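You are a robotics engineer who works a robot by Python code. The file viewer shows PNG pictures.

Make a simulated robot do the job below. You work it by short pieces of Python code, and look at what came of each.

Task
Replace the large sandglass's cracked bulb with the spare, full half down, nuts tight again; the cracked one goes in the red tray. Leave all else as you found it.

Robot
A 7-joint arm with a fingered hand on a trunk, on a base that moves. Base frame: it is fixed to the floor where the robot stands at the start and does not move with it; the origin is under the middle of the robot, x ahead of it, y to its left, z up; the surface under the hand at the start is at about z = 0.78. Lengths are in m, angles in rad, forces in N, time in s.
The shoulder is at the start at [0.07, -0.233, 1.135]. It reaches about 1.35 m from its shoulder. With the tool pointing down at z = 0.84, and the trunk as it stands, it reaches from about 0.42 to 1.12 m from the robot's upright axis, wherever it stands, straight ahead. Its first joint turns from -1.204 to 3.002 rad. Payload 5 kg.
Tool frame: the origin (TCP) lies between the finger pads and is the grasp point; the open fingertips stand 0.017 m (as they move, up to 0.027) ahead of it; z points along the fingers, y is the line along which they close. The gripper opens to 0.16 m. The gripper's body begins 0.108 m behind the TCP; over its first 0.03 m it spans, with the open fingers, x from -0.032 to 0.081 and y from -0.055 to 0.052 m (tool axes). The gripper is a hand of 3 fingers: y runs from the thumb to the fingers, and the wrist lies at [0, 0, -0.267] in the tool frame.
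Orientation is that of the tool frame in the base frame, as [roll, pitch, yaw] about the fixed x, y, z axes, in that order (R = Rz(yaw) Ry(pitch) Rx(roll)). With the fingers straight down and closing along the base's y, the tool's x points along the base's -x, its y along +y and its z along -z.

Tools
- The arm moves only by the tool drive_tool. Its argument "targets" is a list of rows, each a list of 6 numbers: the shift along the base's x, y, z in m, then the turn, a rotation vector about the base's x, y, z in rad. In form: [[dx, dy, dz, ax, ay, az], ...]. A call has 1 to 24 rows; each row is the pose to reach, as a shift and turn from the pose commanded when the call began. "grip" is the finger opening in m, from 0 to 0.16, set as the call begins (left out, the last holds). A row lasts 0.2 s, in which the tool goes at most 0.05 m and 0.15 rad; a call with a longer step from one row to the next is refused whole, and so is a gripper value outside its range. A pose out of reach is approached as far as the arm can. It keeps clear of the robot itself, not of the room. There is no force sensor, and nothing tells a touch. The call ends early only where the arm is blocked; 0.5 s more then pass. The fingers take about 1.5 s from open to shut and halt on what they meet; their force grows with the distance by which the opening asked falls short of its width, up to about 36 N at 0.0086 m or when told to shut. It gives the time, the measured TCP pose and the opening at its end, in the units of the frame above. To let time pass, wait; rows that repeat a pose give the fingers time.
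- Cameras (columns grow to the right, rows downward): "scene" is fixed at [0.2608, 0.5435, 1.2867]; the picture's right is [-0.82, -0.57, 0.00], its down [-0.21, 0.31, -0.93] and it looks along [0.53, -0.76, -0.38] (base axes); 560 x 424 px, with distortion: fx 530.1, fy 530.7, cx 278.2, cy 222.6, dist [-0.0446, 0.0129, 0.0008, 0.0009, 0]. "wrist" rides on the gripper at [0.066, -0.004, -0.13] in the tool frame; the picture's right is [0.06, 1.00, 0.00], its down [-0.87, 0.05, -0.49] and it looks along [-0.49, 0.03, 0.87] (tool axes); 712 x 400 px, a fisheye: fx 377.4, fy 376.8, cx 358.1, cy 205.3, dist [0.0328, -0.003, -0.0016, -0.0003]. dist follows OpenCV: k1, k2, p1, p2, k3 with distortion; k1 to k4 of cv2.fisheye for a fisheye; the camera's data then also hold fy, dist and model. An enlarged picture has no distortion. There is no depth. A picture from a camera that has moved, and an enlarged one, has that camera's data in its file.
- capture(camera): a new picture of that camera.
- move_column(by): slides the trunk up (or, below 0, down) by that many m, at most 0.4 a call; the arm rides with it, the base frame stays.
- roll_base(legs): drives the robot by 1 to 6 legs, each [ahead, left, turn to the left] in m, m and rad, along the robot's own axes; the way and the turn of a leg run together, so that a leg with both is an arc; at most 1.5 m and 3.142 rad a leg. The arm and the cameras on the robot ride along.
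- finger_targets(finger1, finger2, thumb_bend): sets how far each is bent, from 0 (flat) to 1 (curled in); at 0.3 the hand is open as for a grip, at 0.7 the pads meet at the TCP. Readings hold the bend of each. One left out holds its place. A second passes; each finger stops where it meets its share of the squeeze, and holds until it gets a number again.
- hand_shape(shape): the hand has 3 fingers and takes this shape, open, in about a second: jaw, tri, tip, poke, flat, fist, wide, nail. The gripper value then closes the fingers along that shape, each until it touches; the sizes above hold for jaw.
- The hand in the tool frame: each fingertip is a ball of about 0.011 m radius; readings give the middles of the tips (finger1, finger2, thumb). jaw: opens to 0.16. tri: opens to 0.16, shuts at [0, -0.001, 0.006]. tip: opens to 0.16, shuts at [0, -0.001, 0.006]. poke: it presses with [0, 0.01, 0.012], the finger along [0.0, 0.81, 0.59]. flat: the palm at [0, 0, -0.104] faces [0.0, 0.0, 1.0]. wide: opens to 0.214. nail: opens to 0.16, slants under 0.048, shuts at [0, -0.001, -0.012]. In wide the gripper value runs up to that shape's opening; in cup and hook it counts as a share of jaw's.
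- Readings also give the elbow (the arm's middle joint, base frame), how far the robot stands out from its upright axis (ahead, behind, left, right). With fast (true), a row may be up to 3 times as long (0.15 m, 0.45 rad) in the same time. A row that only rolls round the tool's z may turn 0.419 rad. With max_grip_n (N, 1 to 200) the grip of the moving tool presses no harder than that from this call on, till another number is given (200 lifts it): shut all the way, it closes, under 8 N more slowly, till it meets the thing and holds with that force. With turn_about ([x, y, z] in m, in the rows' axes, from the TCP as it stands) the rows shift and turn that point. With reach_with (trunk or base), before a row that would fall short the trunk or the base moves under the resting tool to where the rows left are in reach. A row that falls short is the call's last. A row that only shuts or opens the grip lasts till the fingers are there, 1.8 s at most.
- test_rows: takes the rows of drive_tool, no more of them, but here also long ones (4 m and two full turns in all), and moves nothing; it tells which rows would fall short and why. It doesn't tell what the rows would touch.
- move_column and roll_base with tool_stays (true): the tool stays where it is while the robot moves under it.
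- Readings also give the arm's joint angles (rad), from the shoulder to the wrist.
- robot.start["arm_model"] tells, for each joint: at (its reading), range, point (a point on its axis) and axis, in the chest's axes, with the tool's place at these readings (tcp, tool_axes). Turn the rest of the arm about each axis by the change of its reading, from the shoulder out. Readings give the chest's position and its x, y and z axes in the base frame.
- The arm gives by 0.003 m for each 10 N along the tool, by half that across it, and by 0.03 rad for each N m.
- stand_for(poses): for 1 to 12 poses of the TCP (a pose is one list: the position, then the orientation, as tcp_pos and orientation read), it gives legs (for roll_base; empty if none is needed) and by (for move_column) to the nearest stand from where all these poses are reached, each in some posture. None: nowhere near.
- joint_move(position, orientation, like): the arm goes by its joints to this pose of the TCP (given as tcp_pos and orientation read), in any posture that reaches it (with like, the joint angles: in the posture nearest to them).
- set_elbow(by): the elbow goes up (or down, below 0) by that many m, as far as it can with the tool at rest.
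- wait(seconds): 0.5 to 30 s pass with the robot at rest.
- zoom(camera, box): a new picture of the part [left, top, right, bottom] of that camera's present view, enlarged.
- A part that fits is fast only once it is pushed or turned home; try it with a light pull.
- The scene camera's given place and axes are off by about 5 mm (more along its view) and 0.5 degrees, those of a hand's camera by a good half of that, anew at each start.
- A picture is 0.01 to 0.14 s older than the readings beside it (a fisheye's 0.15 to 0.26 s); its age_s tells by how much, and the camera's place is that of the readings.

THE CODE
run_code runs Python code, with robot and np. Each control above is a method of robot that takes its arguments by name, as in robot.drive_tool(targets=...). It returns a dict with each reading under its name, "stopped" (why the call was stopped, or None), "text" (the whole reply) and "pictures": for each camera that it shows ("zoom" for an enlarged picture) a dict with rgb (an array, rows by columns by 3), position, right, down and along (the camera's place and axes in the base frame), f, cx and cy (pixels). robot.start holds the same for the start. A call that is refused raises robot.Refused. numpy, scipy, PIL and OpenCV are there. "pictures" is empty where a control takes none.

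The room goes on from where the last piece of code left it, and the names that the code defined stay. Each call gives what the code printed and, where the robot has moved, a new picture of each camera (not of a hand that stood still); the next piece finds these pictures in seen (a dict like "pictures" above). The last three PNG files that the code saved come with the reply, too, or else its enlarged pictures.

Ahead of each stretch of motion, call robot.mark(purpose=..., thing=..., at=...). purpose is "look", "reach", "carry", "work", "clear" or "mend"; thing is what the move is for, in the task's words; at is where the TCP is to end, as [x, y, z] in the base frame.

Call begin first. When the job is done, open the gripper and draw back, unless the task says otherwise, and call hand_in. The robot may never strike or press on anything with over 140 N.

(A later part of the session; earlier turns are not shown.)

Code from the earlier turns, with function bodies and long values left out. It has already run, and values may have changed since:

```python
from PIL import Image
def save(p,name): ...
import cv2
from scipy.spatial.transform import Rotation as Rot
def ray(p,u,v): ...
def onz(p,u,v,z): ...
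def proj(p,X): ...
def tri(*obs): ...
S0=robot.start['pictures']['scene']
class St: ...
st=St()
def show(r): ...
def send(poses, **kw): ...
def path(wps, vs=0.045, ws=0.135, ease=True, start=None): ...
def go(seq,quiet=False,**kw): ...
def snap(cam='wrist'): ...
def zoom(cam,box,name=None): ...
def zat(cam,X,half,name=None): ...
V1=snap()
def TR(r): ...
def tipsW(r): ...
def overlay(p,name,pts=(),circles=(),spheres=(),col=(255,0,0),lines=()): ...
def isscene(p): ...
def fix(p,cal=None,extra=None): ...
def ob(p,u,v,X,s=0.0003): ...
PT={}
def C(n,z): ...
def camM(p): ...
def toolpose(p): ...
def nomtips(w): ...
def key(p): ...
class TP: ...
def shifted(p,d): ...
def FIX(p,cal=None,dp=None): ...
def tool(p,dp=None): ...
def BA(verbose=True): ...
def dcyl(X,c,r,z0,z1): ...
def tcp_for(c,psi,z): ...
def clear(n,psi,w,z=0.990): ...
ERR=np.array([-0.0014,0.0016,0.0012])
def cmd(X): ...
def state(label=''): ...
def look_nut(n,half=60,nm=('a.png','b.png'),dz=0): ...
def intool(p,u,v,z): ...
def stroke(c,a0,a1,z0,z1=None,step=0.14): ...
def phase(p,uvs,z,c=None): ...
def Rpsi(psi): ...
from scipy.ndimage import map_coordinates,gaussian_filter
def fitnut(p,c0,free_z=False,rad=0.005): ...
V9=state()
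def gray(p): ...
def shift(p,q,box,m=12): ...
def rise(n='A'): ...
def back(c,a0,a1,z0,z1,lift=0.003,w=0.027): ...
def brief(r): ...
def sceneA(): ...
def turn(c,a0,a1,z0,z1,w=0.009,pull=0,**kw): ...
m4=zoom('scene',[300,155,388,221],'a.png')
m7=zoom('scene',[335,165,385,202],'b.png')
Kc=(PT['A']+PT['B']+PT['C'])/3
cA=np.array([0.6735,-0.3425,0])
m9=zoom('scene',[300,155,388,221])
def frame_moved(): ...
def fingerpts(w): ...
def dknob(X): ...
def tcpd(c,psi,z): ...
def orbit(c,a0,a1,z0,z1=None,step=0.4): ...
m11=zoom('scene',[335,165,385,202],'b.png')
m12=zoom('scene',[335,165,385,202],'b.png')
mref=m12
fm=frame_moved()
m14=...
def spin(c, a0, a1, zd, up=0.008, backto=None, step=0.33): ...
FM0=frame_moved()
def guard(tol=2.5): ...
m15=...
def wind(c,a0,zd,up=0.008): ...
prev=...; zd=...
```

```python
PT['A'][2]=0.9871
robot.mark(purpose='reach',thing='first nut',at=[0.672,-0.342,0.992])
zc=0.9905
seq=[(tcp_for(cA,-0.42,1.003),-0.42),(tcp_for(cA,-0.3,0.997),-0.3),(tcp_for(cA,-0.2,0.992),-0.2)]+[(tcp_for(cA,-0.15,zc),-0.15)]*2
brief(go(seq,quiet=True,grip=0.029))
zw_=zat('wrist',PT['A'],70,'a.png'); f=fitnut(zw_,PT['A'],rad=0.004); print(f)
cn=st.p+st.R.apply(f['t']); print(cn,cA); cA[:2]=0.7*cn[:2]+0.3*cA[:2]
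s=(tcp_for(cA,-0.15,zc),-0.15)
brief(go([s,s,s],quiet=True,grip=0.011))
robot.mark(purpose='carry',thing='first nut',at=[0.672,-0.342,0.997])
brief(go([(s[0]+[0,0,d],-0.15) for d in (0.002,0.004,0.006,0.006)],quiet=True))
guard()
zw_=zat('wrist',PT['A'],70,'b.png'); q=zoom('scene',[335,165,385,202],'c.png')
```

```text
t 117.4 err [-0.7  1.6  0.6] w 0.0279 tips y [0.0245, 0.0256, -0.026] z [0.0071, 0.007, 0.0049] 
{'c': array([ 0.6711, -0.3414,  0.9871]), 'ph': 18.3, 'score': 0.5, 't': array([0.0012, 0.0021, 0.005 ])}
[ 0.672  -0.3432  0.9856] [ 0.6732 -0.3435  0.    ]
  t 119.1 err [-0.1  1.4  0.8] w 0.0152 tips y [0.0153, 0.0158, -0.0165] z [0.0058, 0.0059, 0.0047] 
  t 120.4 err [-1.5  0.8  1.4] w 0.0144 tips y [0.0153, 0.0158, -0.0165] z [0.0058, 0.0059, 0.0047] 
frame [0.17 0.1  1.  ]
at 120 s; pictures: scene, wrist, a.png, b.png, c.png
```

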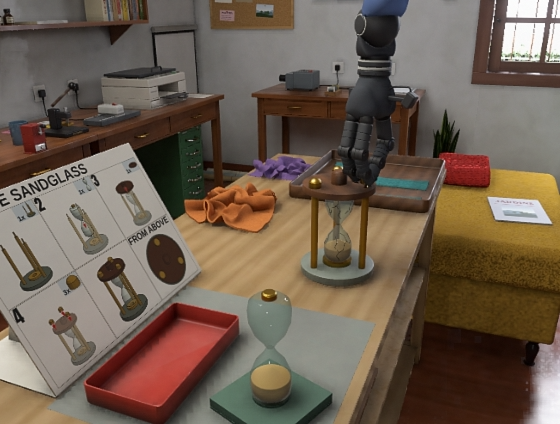

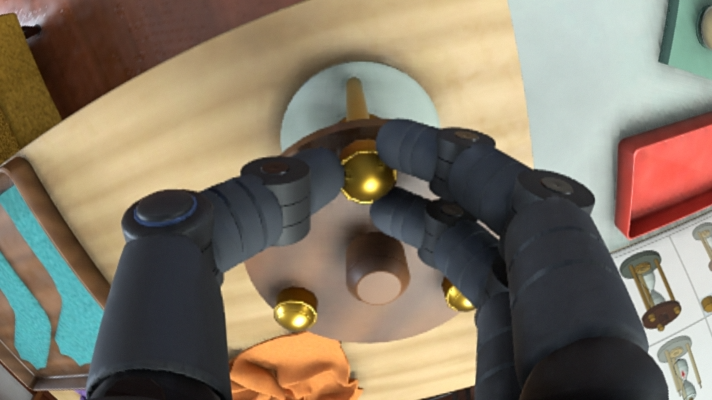

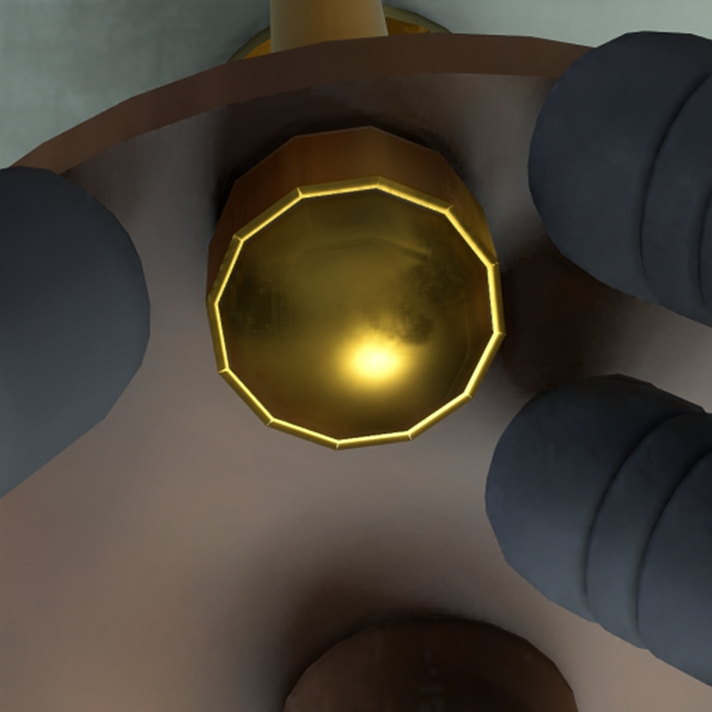

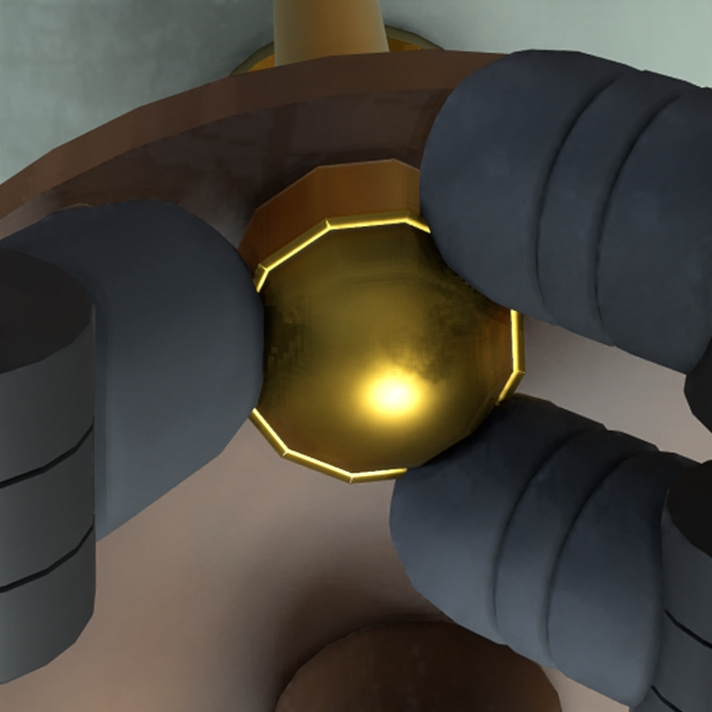

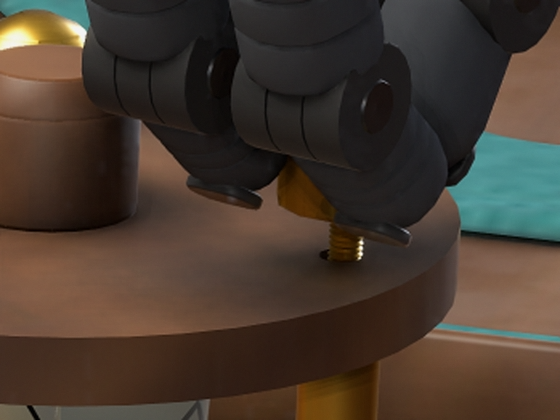

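```python
print(fitnut(zw_,PT['A']+[0,0,0.006],rad=0.004))
zm=zoom('scene',[352,307,392,337],'a.png')
Image.fromarray(cv2.resize(V9['rgb'][0:60,500:560],None,fx=10,fy=10,interpolation=cv2.INTER_CUBIC)).save('b.png')
Image.fromarray(cv2.resize(V1['rgb'][140:200,500:560],None,fx=10,fy=10,interpolation=cv2.INTER_CUBIC)).save('c.png')
```

```text
{'c': array([ 0.6718, -0.34  ,  0.9931]), 'ph': 14.6, 'score': 0.29, 't': array([-0.0005,  0.0036,  0.005 ])}
at 120 s; pictures: a.png, b.png, c.png
```

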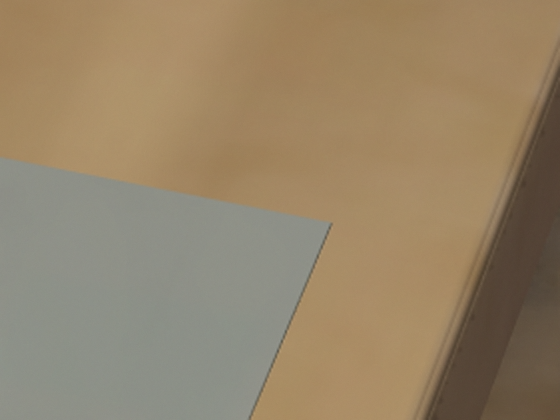

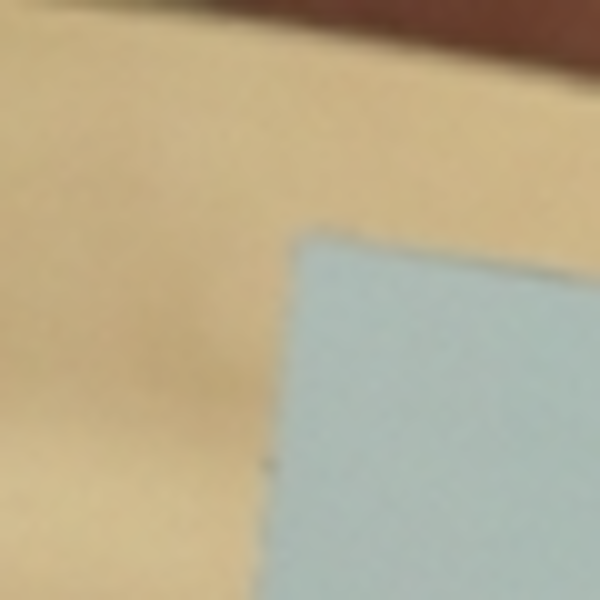

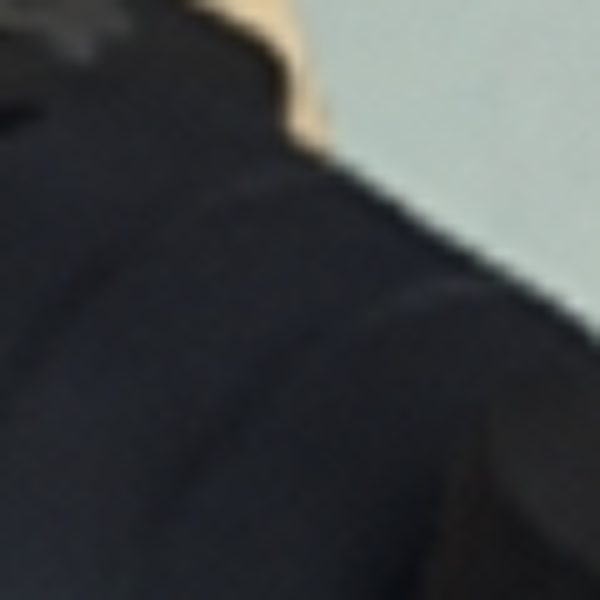

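```python
Xm,e=tri((FIX(V9),529.2,22.6),(FIX(zm),332,224)); print(Xm,e)
ZT=Xm[2]
NP={'A':np.array([0.625,-0.135]),'B':np.array([0.68,-0.125]),'C':np.array([0.735,-0.115])}
def arc(p0,p1,ztop,a0,a1,up=0.03,n=40,down=0.05):
    # smooth lift - carry - lower waypoints
    p0=np.array(p0,float);p1=np.array(p1,float)
    B=[p0,np.r_[p0[:2],ztop],np.r_[p0[:2]*0.5+p1[:2]*0.5,ztop],np.r_[p1[:2],ztop],np.r_[p1[:2],(ztop+p1[2])/2],p1]
    from scipy.interpolate import BSpline
    k=2; t=np.r_[[0]*k,np.linspace(0,1,len(B)-k+1),[1]*k]; sp=BSpline(t,np.array(B),k); u=np.linspace(0,1,n)[1:]
    f=np.clip((u-0.12)/0.66,0,1); f=f*f*(3-2*f)
    return [(sp(x),a0+(a1-a0)*g) for x,g in zip(u,f)]
robot.mark(purpose='carry',thing='first nut',at=[*map(float,NP['A']),float(ZT+0.019)])
tg=tcp_for(NP['A'],0,ZT+0.0185+0.008)-ERR
seq=path([(st.p+[0,0,0.012],st.psi)],vs=0.008)+path(arc(st.p+[0,0,0.012],tg,1.025,st.psi,0.0),start=(st.p+[0,0,0.012],st.psi),vs=0.04); seq.append(seq[-1])
print(len(seq),np.round([s[0] for s in seq],3))
r=go(seq)
zw_=zat('wrist',np.r_[NP['A'],ZT+0.02],90,'a.png'); q=zat('scene',np.r_[NP['A'],ZT+0.02],35,'b.png')
```

```text
[ 0.5725 -0.2     0.7799] [np.float64(0.00039358099014994823), np.float64(0.0003935809901497883)]
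15 [[ 0.672 -0.345  1.002]
 [ 0.672 -0.345  1.008]
 [ 0.669 -0.333  1.021]
 [ 0.661 -0.296  1.025]
 [ 0.653 -0.259  1.025]
 [ 0.645 -0.222  1.025]
 [ 0.637 -0.185  1.025]
 [ 0.629 -0.152  1.011]
 [ 0.626 -0.139  0.976]
 [ 0.626 -0.139  0.938]
 [ 0.626 -0.139  0.9  ]
 [ 0.626 -0.139  0.862]
 [ 0.626 -0.139  0.824]
 [ 0.626 -0.139  0.805]
 [ 0.626 -0.139  0.805]]
t 123.8 tcp [0.628, -0.136, 0.8099] err mm [1.6 2.7 4.7] rot err [ 0.003 -0.    -0.004] psi 0.0 w 0.0147 stop None
   j [2.082, 0.578, -2.162, 2.162, -1.066, 0.19, 1.513] tips [[0.0153, 0.0153, 0.0058], [-0.0149, 0.0158, 0.0059], [0.0001, -0.0165, 0.0047]]
at 124 s; pictures: scene, wrist, a.png, b.png
```

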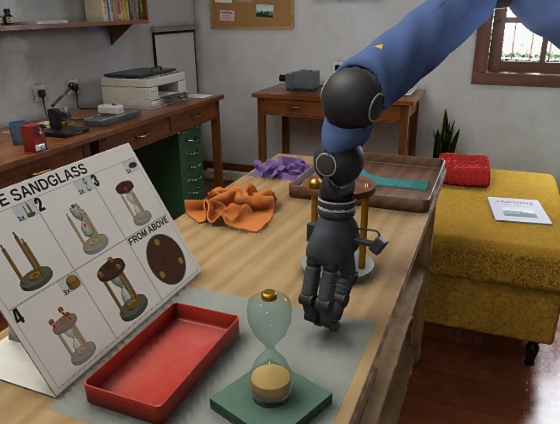

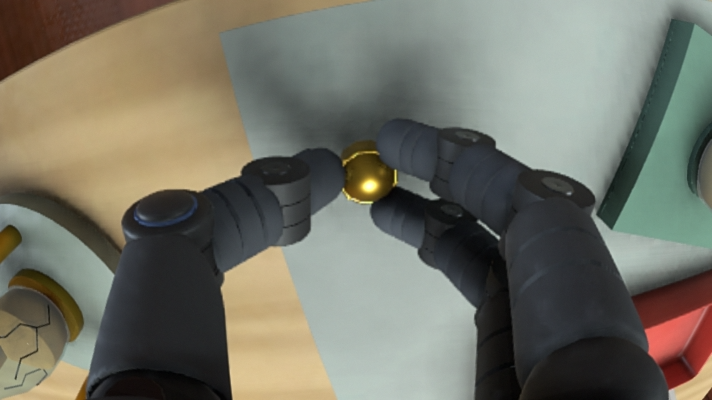

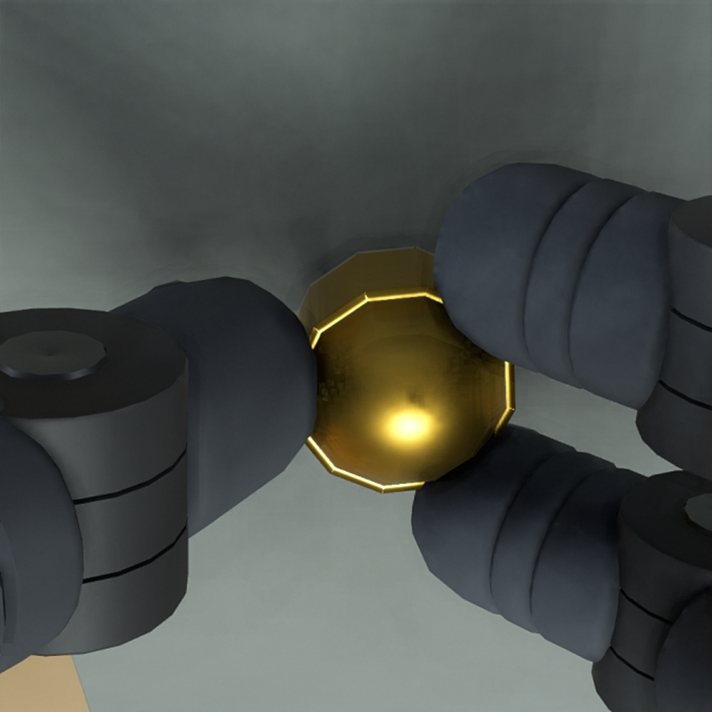

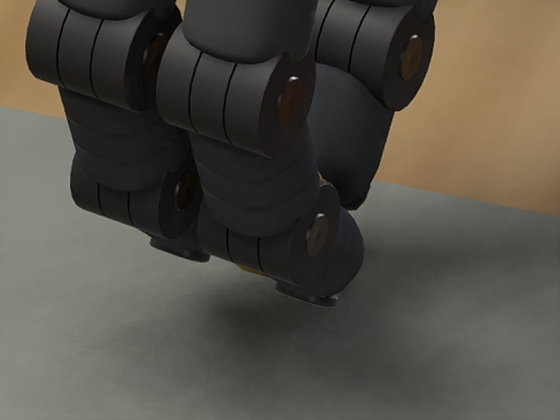

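```python
p=st.p.copy()
brief(go([(p+[0,0,-0.007],0),(p+[0,0,-0.0108],0),(p+[0,0,-0.0113],0)],quiet=True))
robot.mark(purpose='clear',thing='first nut',at=[0.628,-0.136,0.83])
brief(go([(st.p.copy(),0)],quiet=True,grip=0.03))
PT['B']=np.array([0.7527,-0.288,0.9836])
def azk(n): return np.arctan2(*(Kc-PT[n])[:2][::-1])
psiB=azk('B')-np.pi/2-np.radians(148)+2*np.pi; print(psiB)
robot.mark(purpose='reach',thing='second nut',at=[0.753,-0.29,0.99])
tg=tcp_for(PT['B'],psiB,1.012)-ERR
wp=[(st.p+[0,0,0.03],0),(np.array([0.64,-0.15,0.95]),0),(np.array([0.67,-0.19,1.03]),psiB*0.5),(np.array([0.73,-0.265,1.035]),psiB),(tg,psiB)]
seq=path(wp); seq.append(seq[-1])
r=go(seq)
zw_=zat('wrist',PT['B'],70,'a.png'); f=fitnut(zw_,PT['B'],rad=0.005); print(f)
q=zat('scene',np.r_[NP['A'],ZT+0.01],30,'b.png')
zk=zat('wrist',Kc,150,'c.png')
```

```text
t 124.5 err [0.2 2.3 4.6] w 0.0148 tips y [0.0153, 0.0158, -0.0165] z [0.0058, 0.0059, 0.0047] 
  t 126.0 err [-0.6  3.6  5.6] w 0.0335 tips y [0.025, 0.0257, -0.0293] z [0.0056, 0.0061, 0.0031] 
0.0738309238275967
t 128.7 tcp [0.7545, -0.2893, 1.0121] err mm [0.2 2.4 1.3] rot err [ 0.004  0.003 -0.004] psi 0.074 w 0.0315 stop None
   j [2.347, 0.679, -2.241, 1.803, -1.285, 0.55, 0.935] tips [[0.0157, 0.025, 0.0056], [-0.0153, 0.0257, 0.0061], [-0.0003, -0.0266, 0.0051]]
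{'c': array([ 0.7544, -0.2892,  0.9836]), 'ph': 1.7, 'score': 0.57, 't': array([ 0.0001, -0.0031,  0.0279])}
at 129 s; pictures: scene, wrist, a.png, b.png, c.png
```

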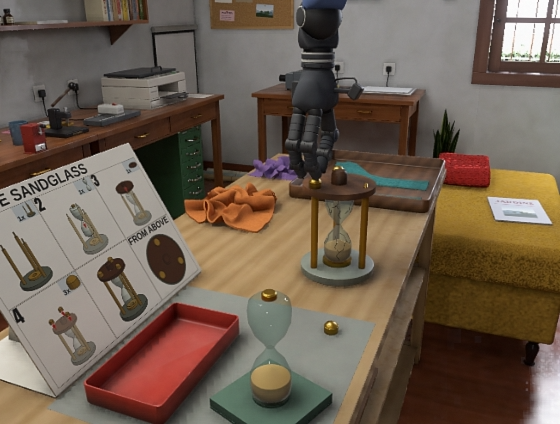

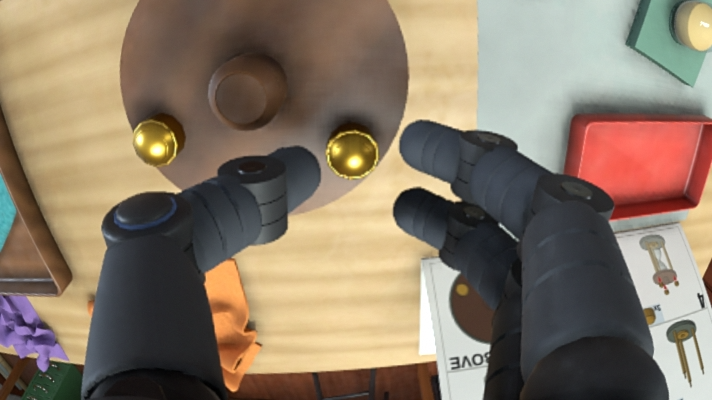

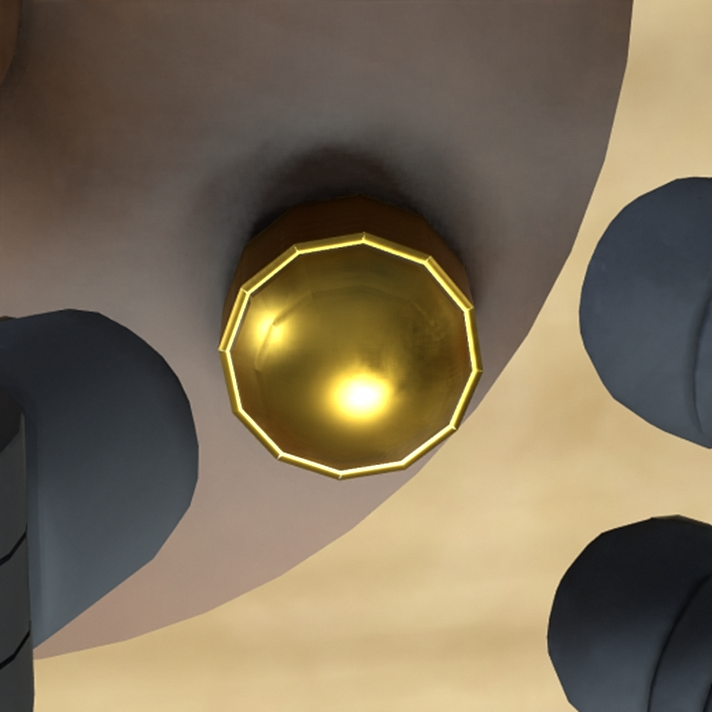

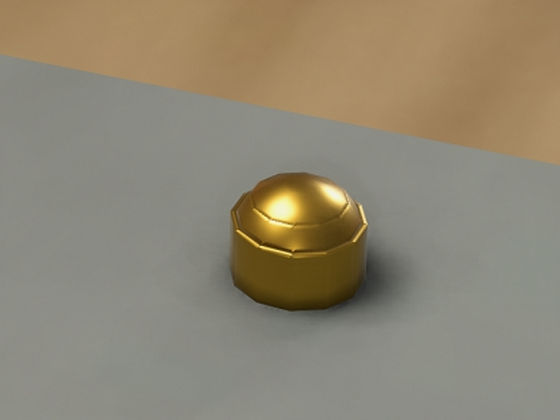

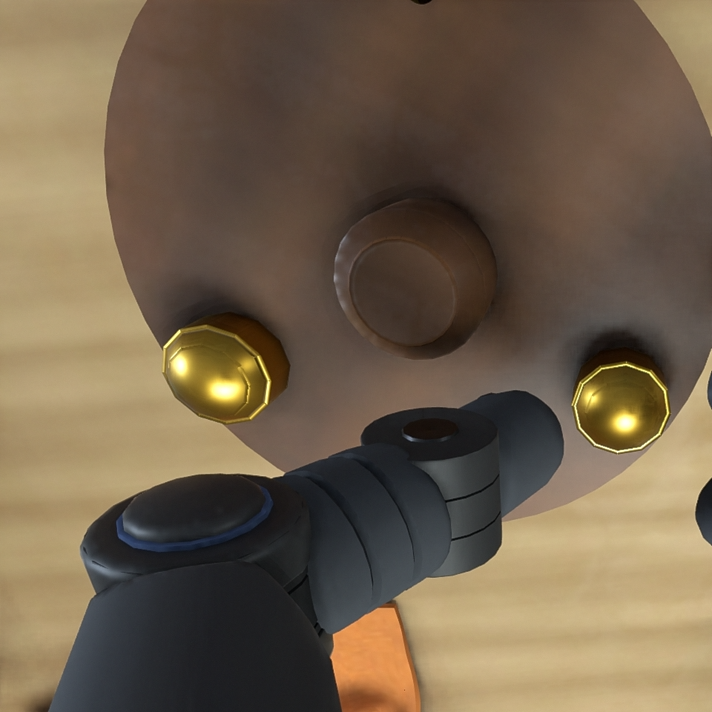

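```python
fC=fitnut(zk,PT['C'],rad=0.006); print(fC, onz(FIX(zk),403,292,0.998))
PT['B']=f['c']; PT['C']=fC['c']; Kc=(PT['A']+PT['B']+PT['C'])/3; print(Kc,[np.linalg.norm((PT[a]-PT[b])[:2]) for a,b in ('AB','BC','CA')],np.degrees([azk(n) for n in 'ABC']))
CC={'A':cA.copy()}
CC['B']=st.p+st.R.apply(f['t']); CC['B'][2]=0
psiB=0.05; zc=0.9875
seq=[(tcp_for(CC['B'],psiB,z),psiB) for z in (1.003,0.993,zc,zc)]
brief(go(seq,quiet=True,grip=0.027))
FB=zoom('scene',[285,215,395,298]); FM0=np.zeros(3)
zw_=zat('wrist',PT['B'],70,'a.png'); f=fitnut(zw_,PT['B'],rad=0.004); print(f)
q=zat('scene',PT['B'],25,'b.png')
```

```text
{'c': array([ 0.7576, -0.386 ,  0.9836]), 'ph': 1.1, 'score': 0.26, 't': array([ 0.0041, -0.0998,  0.0245])} [ 0.7286 -0.3382  0.998 ]
[ 0.7281 -0.3389  0.9848] [np.float64(0.0971753441168395), np.float64(0.09687428267528901), np.float64(0.09622317689206222)] [   2.5143 -117.9141  121.9655]
  t 130.0 err [-1.5  1.8  2. ] w 0.0258 tips y [0.0241, 0.0243, -0.0239] z [0.006, 0.0071, 0.0037] 
{'c': array([ 0.7547, -0.2902,  0.9836]), 'ph': 1.7, 'score': 0.56, 't': array([-0.0006,  0.0032,  0.0068])}
at 130 s; pictures: scene, wrist, a.png, b.png
```

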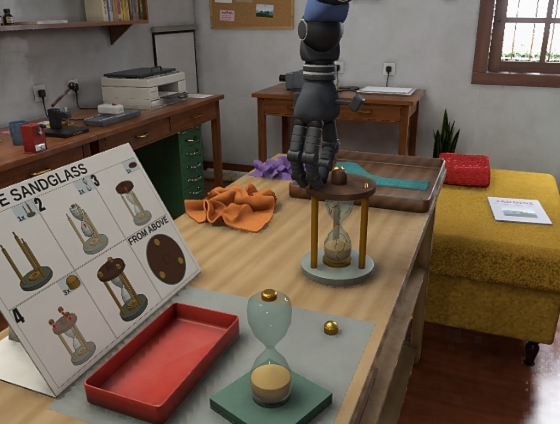

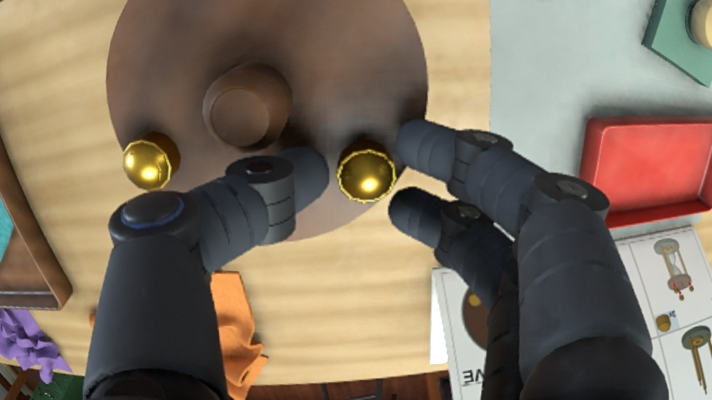

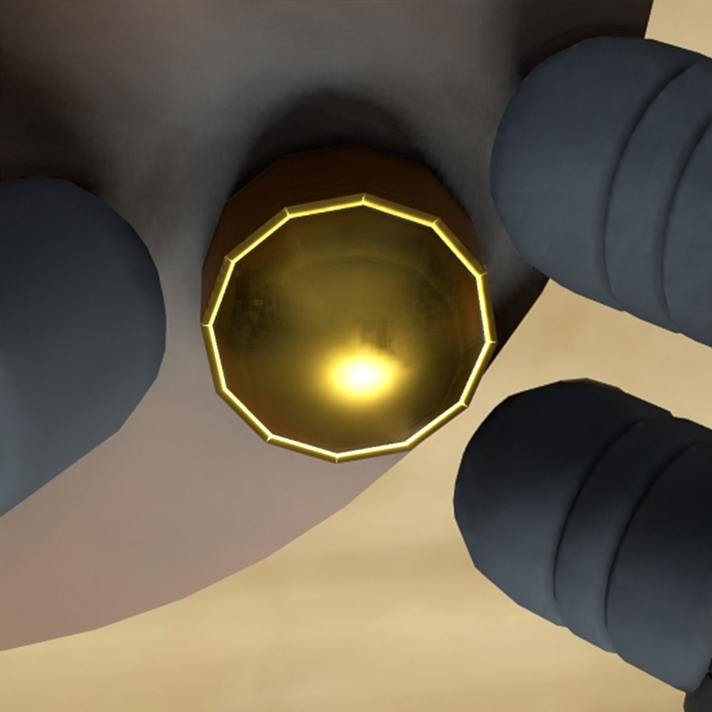

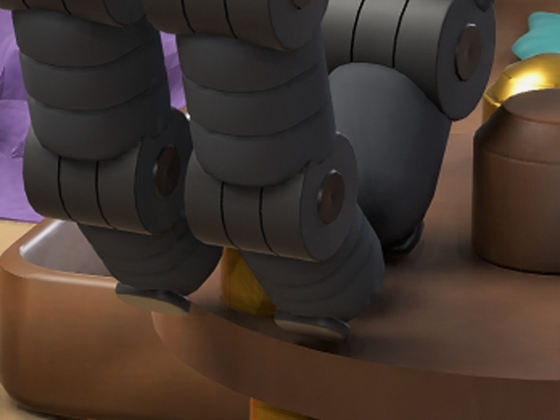

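```python
cn=st.p+st.R.apply(f['t']); CC['B'][:2]=0.6*cn[:2]+0.4*CC['B'][:2]
robot.mark(purpose='work',thing='second nut (unscrew)',at=[0.754,-0.292,0.99])
zc=0.9872
s=(tcp_for(CC['B'],psiB,zc),psiB)
brief(go([s,s]+stroke(CC['B'],psiB,psiB+0.33,zc,step=0.11),quiet=True,grip=0.009))
if guard():
    seq=stroke(CC['B'],st.psi,psiB+0.8,zc,step=0.12); seq.append(seq[-1])
    brief(go(seq,quiet=True)); guard()
zw_=zat('wrist',PT['B'],70,'a.png'); f=fitnut(zw_,PT['B'],rad=0.004); print(f)
q=zat('scene',PT['B'],25,'b.png')
```

```text
t 131.9 err [-0.2  0.9  3.1] w 0.0141 tips y [0.0162, 0.0163, -0.0168] z [0.005, 0.0064, 0.0037] 
frame [0. 0. 1.] 
  t 133.1 err [0.3 1.2 3.2] w 0.0143 tips y [0.0143, 0.0156, -0.0168] z [0.0046, 0.0053, 0.0037] 
frame [0.01 0.01 1.  ] 
{'c': array([ 0.7541, -0.2903,  0.9836]), 'ph': 20.3, 'score': 0.3, 't': array([-0.0004,  0.0032,  0.0068])}
at 133 s; pictures: scene, wrist, a.png, b.png
```

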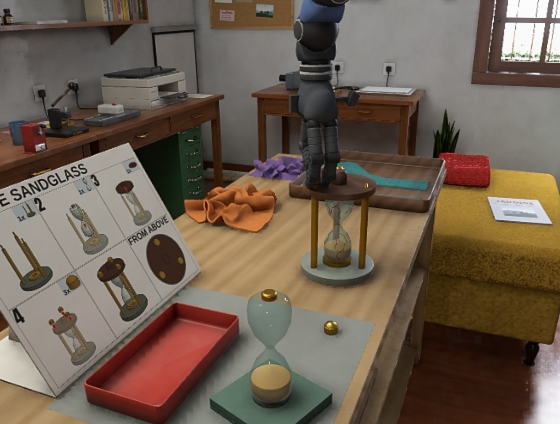

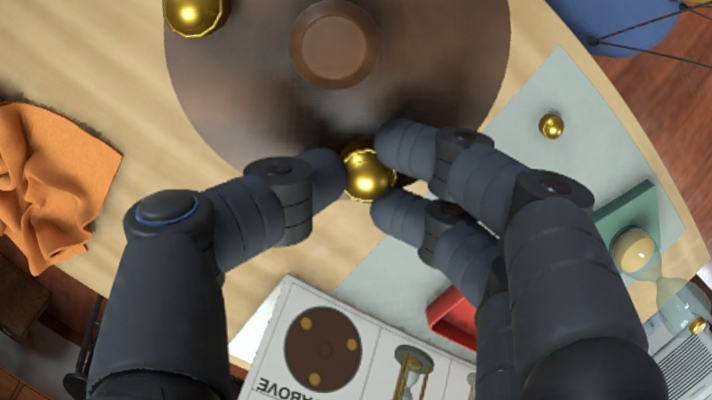

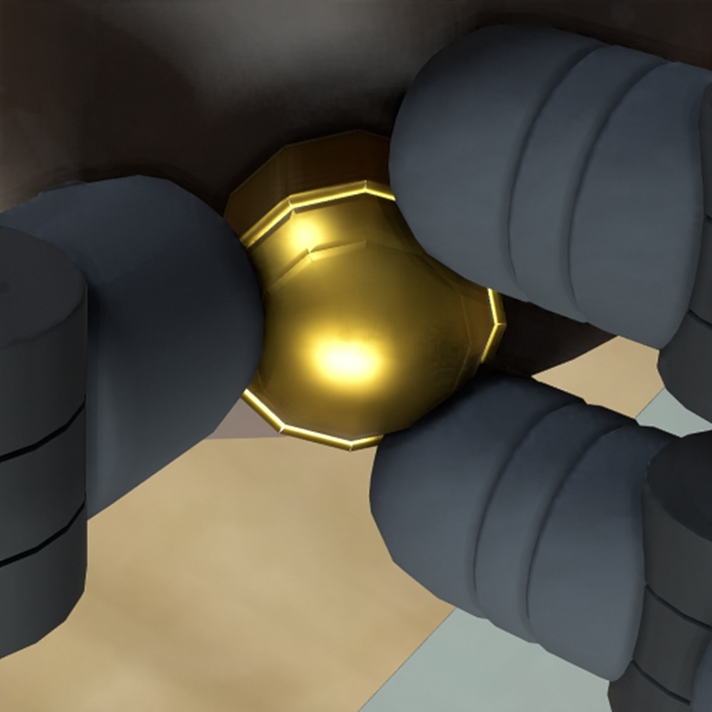

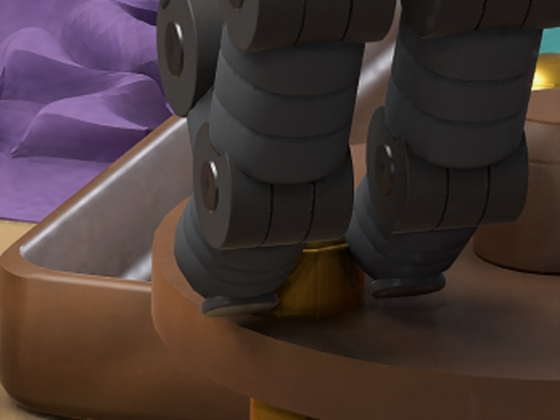

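```python
TILT=0.12; DT=np.array([0,0.003,0.0156])
def Rt(n,t=None):
    o=-(Kc-PT[n])[:2]; o=np.r_[o/np.linalg.norm(o),0]; return Rot.from_rotvec(np.cross([0,0,1],o)*(TILT if t is None else t))
def spose(n,psi,h,up=0,t=None):
    T=Rt(n,t); R=T*Rpsi(psi); D=np.r_[CC[n][:2],0.9792+h]+T.apply([0,0,up])
    return D-R.apply(DT),R
for n in 'BC':
    CC.setdefault(n,PT[n]-ERR)
    X,rr=fingerpts(0.007)
    for t in (0,0.08,0.12,0.15):
        cl=[];low=[]
        for psi in np.arange(0,6.28,0.05):
            p,R=spose(n,psi,0.0001,t=t); p=p+np.r_[PT[n][:2]-CC[n][:2],0.002]; Xw=p+R.apply(X); cl.append((dknob(Xw)-rr).min()); low.append((Xw[:,2]-rr).min())
        print(n,t,round(min(cl)*1000,1),round(min(low),4))
def rows_of(poses): return [[*map(float,p-st.p),*map(float,(R*st.R.inv()).as_rotvec())] for p,R in poses]
ps=[spose('B',a,0,0.01) for a in (0.8,0,-1,-1.9,-1,0,1,2,3,3.8)]
print(robot.test_rows(targets=rows_of(ps))['text'])
print(st.last['text'])
```

```text
B 0 -1.0 0.978
B 0.08 2.4 0.9764
B 0.12 4.1 0.9755
B 0.15 5.4 0.9749
C 0 -1.1 0.978
C 0.08 2.0 0.9764
C 0.12 3.7 0.9755
C 0.15 5.1 0.9749
every row is in reach
fingertips at the last pose, as now bent (base frame): [[0.774, -0.29, 1.0], [0.751, -0.309, 1.004], [0.743, -0.274, 1.001]]
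time_s: 133.1
tcp_pos: [0.7566, -0.2934, 0.9904]
orientation: [3.114, 0.004, -2.287]
width: 0.0143
shape: jaw
bend: [0.68, 0.68, 0.67]
fingertips: [[0.0152, 0.0143, 0.0046], [-0.0138, 0.0156, 0.0053], [0.0001, -0.0168, 0.0037]]
joint angles: [2.372, 0.644, -2.339, 1.806, -1.203, 0.567, 0.168]
elbow: [0.4139, -0.5496, 1.4503]
joints allow a turn about the tool's z of: [2.793, -3.142]
trunk travel left (down, up): [-0.525, 0.415]
robot x, y, heading: [0.0004, -0.0019, 0.002]
stands out: [0.826, 0.28, 0.28, 0.655]
chest position: [0.004, -0.0034, 1.1352]
chest axes: [[1.0, 0.0, -0.0043], [0.0, 1.0, 0.0038], [0.0043, -0.0038, 1.0]]
at 133 s; pictures: scene, wrist
```

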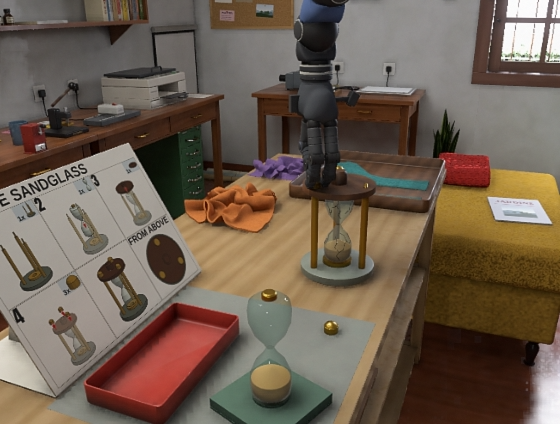

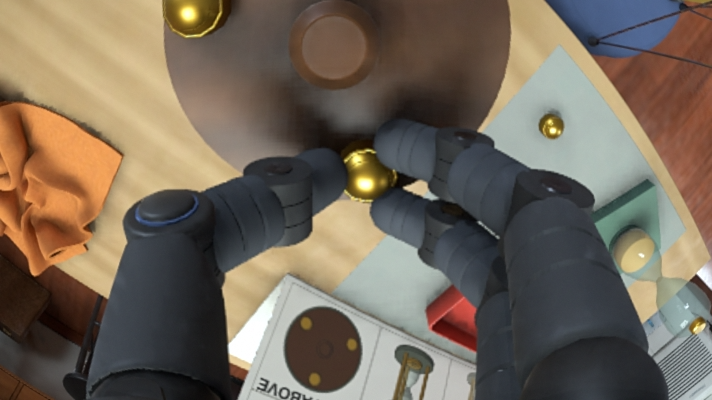

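```python
def sgo(n,items,**kw):
    r=send([spose(n,*it) for it in items],fast=True,**kw); st.psi=items[-1][0]; return r
def span(a0,a1,step):
    k=int(np.ceil(abs(a1-a0)/step-1e-6)); return list(np.linspace(a0,a1,k+1)[1:])
def windup(n,a0,h,first=False,**kw):
    sg=np.sign(a0-st.psi); it=[(st.psi+0.06*sg,h,0.008)]
    it+=[(a,h,0.009) for a in span(st.psi+0.06*sg,a0-0.15*sg,0.41)]+[(a0,h,0.007)]
    return sgo(n,it,**kw)
def spinN(n,a0,a1,h,step=0.34):
    sg=np.sign(a1-a0)
    return sgo(n,[(a0,h,0.001),(a0+0.12*sg,h,0)]+[(a,h+(a-a0)/6283*0.8,0) for a in span(a0+0.12*sg,a1,step)])
def nutbox(n):
    u,v=proj(FIX(S0),C(n,0.983))[0]; return [round(u)-25,round(v)-19,round(u)+25,round(v)+18]
robot.mark(purpose='work',thing='second nut (spin it loose)',at=[0.754,-0.29,0.999])
send([(st.p.copy(),st.R)],grip=0.024)
r=send([spose('B',0.8,0,0.012,0.04)],fast=True); st.psi=0.8
brief(windup('B',-1.85,0.0001,grip=0.006)); guard()
NB={'B':nutbox('B')}; nref=zoom('scene',NB['B'],'a.png')
zw_=zat('wrist',PT['B'],70,'b.png'); print(st.last['joint angles'])
```

```text
t 137.7 err [-0.6  1.1  2.4] w 0.0057 tips y [0.0123, 0.0128, -0.014] z [0.0059, 0.0061, 0.0046] 
frame [0.01 0.   1.  ] 
[2.323, 0.599, -2.234, 1.791, -1.386, 0.51, 2.85]
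at 138 s; pictures: scene, wrist, a.png, b.png
```

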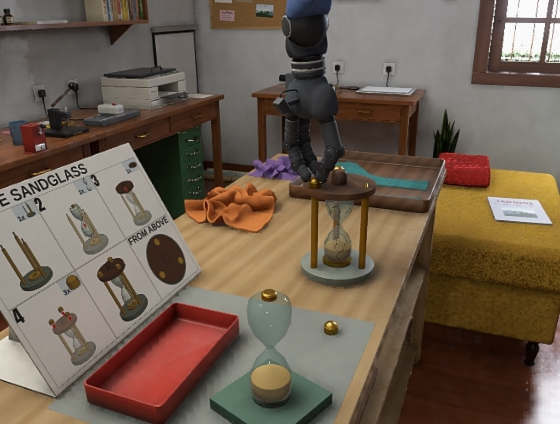

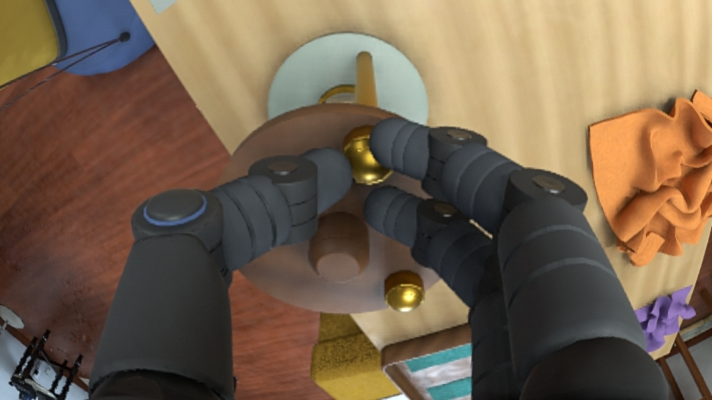

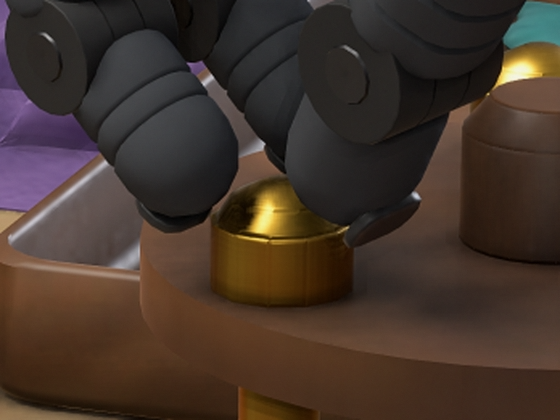

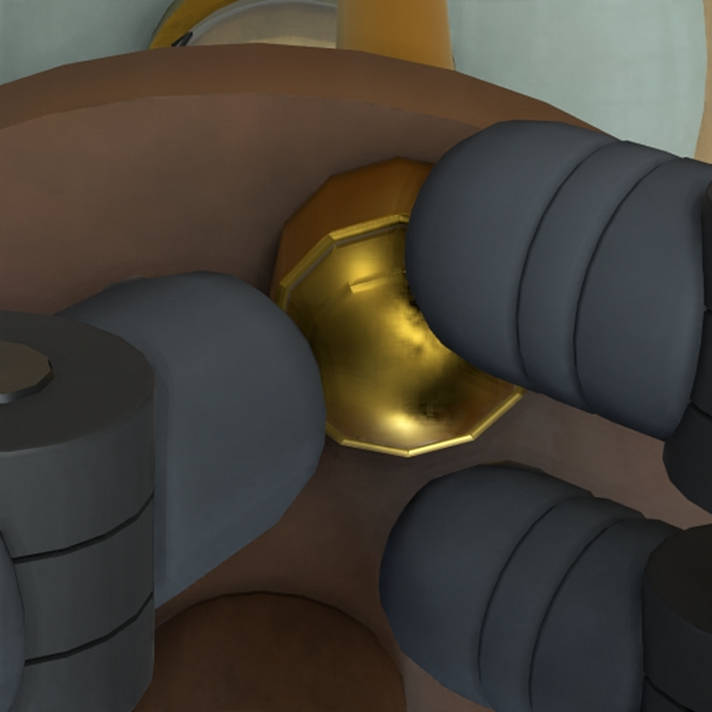

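```python
f=fitnut(zw_,PT['B'],rad=0.005); print(f, st.p+st.R.apply(f['t']),CC['B'])
H={'B':0.00013}
def spinloop(n,a0,a1,k,box=(215,240,345,310),hmax=0.0035,press=0.0):
    global nref
    for i in range(k):
        brief(spinN(n,a0,a1,H[n]-press))
        if not guard(): return
        windup(n,a0,H[n]+0.0008)
        if not guard(): return
        q=zoom('scene',NB[n],'a.png'); s=shift(nref,q,box,15); nref=q
        H[n]+=-s[1]/5500; print('rise px',s,'h mm',round(H[n]*1000,2))
        if abs(s[1])<2.5 or H[n]>hmax: return
spinloop('B',-1.85,3.8,1)
```

```text
{'c': array([ 0.7577, -0.2902,  0.9836]), 'ph': 20.5, 'score': 0.29, 't': array([0.0015, 0.004 , 0.0188])} [ 0.7563 -0.2917  0.9829] [ 0.7546 -0.2932  0.    ]
  t 141.9 err [-0.1  3.1  3.3] w 0.0067 tips y [0.0143, 0.0139, -0.015] z [0.007, 0.0058, 0.005] 
frame [0.02 0.01 1.  ] 
frame [0.02 0.01 1.  ] 
rise px [-0.19 -3.83  0.93] h mm 0.83
at 146 s; pictures: scene, wrist, a.png
```

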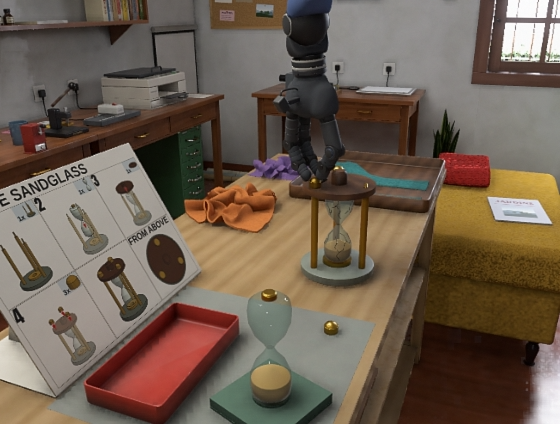

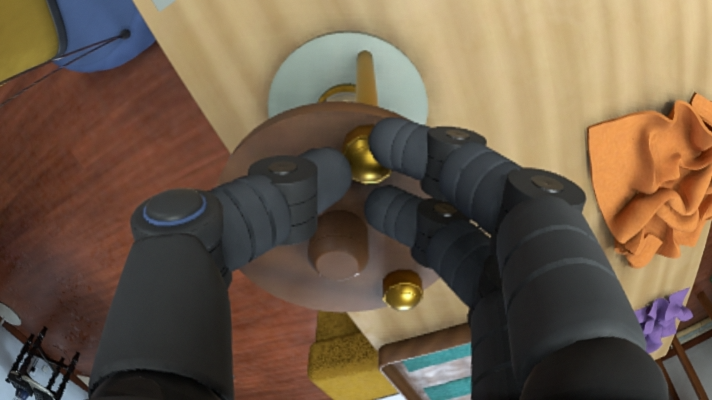

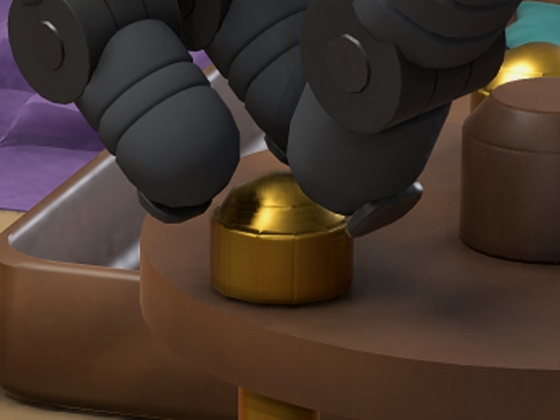

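```python
CC['B'][:2]+=[0.0005,0.0004]
spinloop('B',-1.85,3.8,3,press=0.0007)
```

```text
t 150.1 err [-1.6  3.5  2.7] w 0.0048 tips y [0.0136, 0.0133, -0.0162] z [0.0066, 0.0068, 0.0046] 
frame [0.02 0.01 1.  ] 
frame [0.02 0.01 1.  ] 
rise px [ 0.38 -1.9   0.97] h mm 1.17
at 154 s; pictures: scene, wrist, a.png
```

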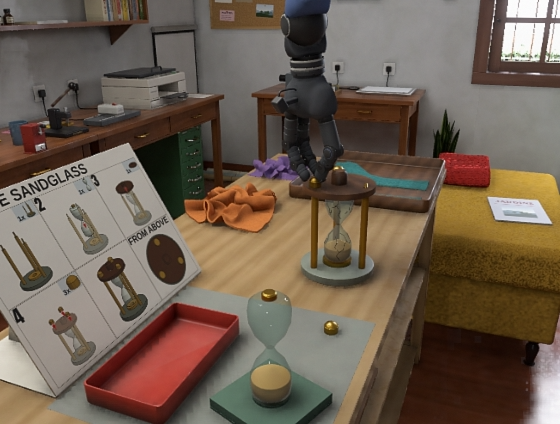

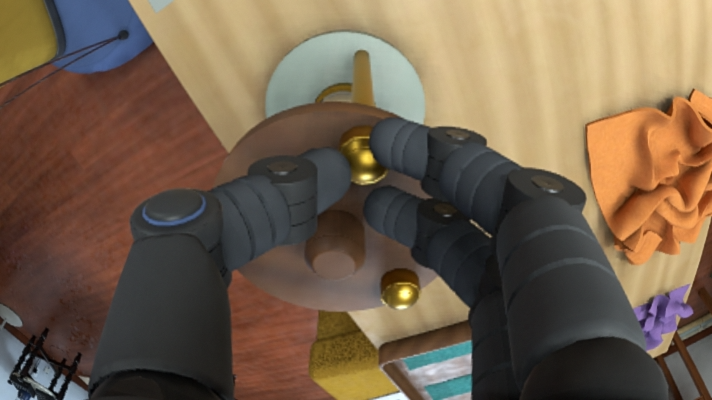

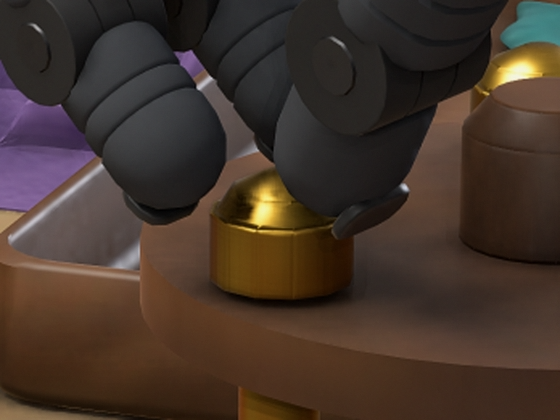

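```python
def nut_bottom(q,n):
    qf=FIX(q); im=q['rgb'].astype(float); Y=(im[...,1]-im[...,2])/(im.sum(2)+30)
    az=np.arctan2(*(S0['position']-PT[n])[:2][::-1]); t=az+np.radians(np.linspace(-45,45,61))
    # lateral centre from the silhouette
    hs=np.arange(-0.004,0.009,0.00005); prof=[]
    for h in hs:
        uv=proj(qf,np.c_[PT[n][0]+0.0122*np.cos(t),PT[n][1]+0.0122*np.sin(t),0*t+0.972+h]); prof.append(map_coordinates(Y,uv.T[::-1],order=1).mean())
    prof=gaussian_filter(np.array(prof),3); g=np.gradient(prof); i=g.argmax(); return round(hs[i]*1000,2)
print(nut_bottom(nref,'B'),'initial',nut_bottom(m4,'B'),nut_bottom(m9,'B'))
print('A',[nut_bottom(x,'A') for x in (m7,m11,m12,m14,m15,prev)])
```

```text
0.9 initial -0.6 -0.6
A [np.float64(1.5), np.float64(1.6), np.float64(1.6), np.float64(2.1), np.float64(2.8), np.float64(3.6)]
at 154 s; pictures: none, as the robot has not moved
```

```python
B0={'B':-0.6}
H['B']=0.0015
def spinloop(n,a0,a1,k,hmax=0.0039,press=0.0007,wind_last=True):
    for i in range(k):
        brief(spinN(n,a0,a1,H[n]-press))
        if not guard(): return
        windup(n,a0,H[n]+np.sign(a1-a0)*0.0008)
        if not guard(): return
        q=zoom('scene',NB[n],'a.png'); h=(nut_bottom(q,n)-B0[n])/1000; d=h-H[n]; H[n]=h
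        print('h mm',round(h*1000,2),'step',round(d*1000,2))
        if abs(d)<0.0004 or (a1>a0 and h>hmax): return
spinloop('B',-1.85,3.8,3)
```

```text
t 158.3 err [-0.5  2.5  3. ] w 0.0044 tips y [0.0138, 0.0126, -0.0143] z [0.0066, 0.0072, 0.0045] 
frame [0.04 0.01 1.  ] 
frame [0.03 0.01 1.  ] 
h mm 2.2 step 0.7
  t 166.5 err [-0.5  3.2  2.3] w 0.006 tips y [0.0146, 0.0142, -0.0153] z [0.0062, 0.006, 0.0044] 
frame [0.04 0.01 1.  ] 
frame [0.04 0.01 1.  ] 
h mm 2.9 step 0.7
  t 174.8 err [-0.8  1.4  4.1] w 0.0059 tips y [0.0139, 0.0142, -0.0153] z [0.0064, 0.006, 0.0044] 
frame [0.05 0.01 1.  ] 
frame [0.05 0.   1.  ] 
h mm 3.75 step 0.85
at 179 s; pictures: scene, wrist, a.png
```

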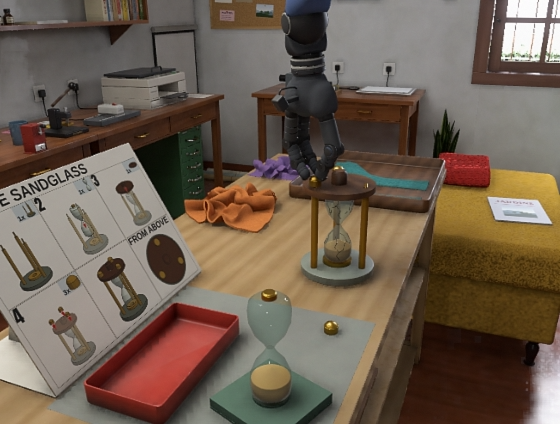

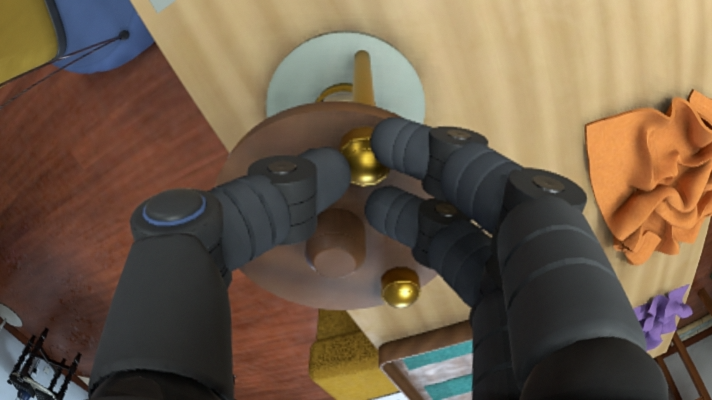

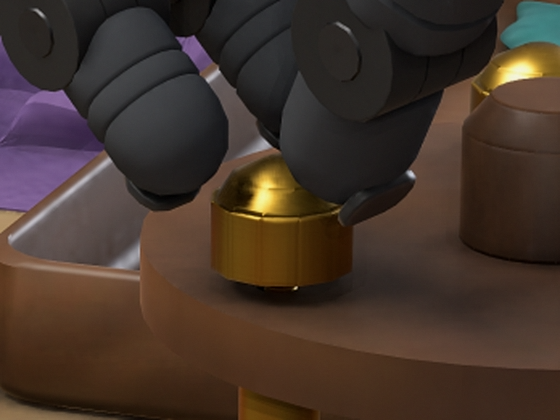

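```python
brief(spinN('B',-1.85,3.8,H['B']-0.0007)); ok=guard()
PT['B'][2]=0.9876; zc=0.9908; a=3.84
if ok:
    robot.mark(purpose='reach',thing='second nut',at=[0.754,-0.29,0.992])
    r=send([spose('B',3.8,0.004,0.003),spose('B',3.82,0.004,0.002,0.06),(tcp_for(CC['B'],a,0.996),Rpsi(a)),(tcp_for(CC['B'],a,zc),Rpsi(a)),(tcp_for(CC['B'],a,zc),Rpsi(a))],grip=0.029); st.psi=a; brief(r); guard()
    zw_=zat('wrist',PT['B'],70,'a.png'); f=fitnut(zw_,PT['B'],rad=0.004); print(f)
    q=zoom('scene',NB['B'],'b.png'); print(nut_bottom(q,'B'))
```

```text
t 183.1 err [-1.   1.2  1.7] w 0.0059 tips y [0.0138, 0.0133, -0.0153] z [0.0063, 0.0067, 0.0044] 
frame [0.05 0.01 1.  ] 
  t 184.5 err [-1.8  1.3  2.6] w 0.0286 tips y [0.0249, 0.0252, -0.0273] z [0.007, 0.0073, 0.0051] 
frame [0.05 0.01 1.  ] 
{'c': array([ 0.7548, -0.29  ,  0.9876]), 'ph': 25.2, 'score': 0.55, 't': array([0.0011, 0.0011, 0.0044])}
3.3
at 184 s; pictures: scene, wrist, a.png, b.png
```

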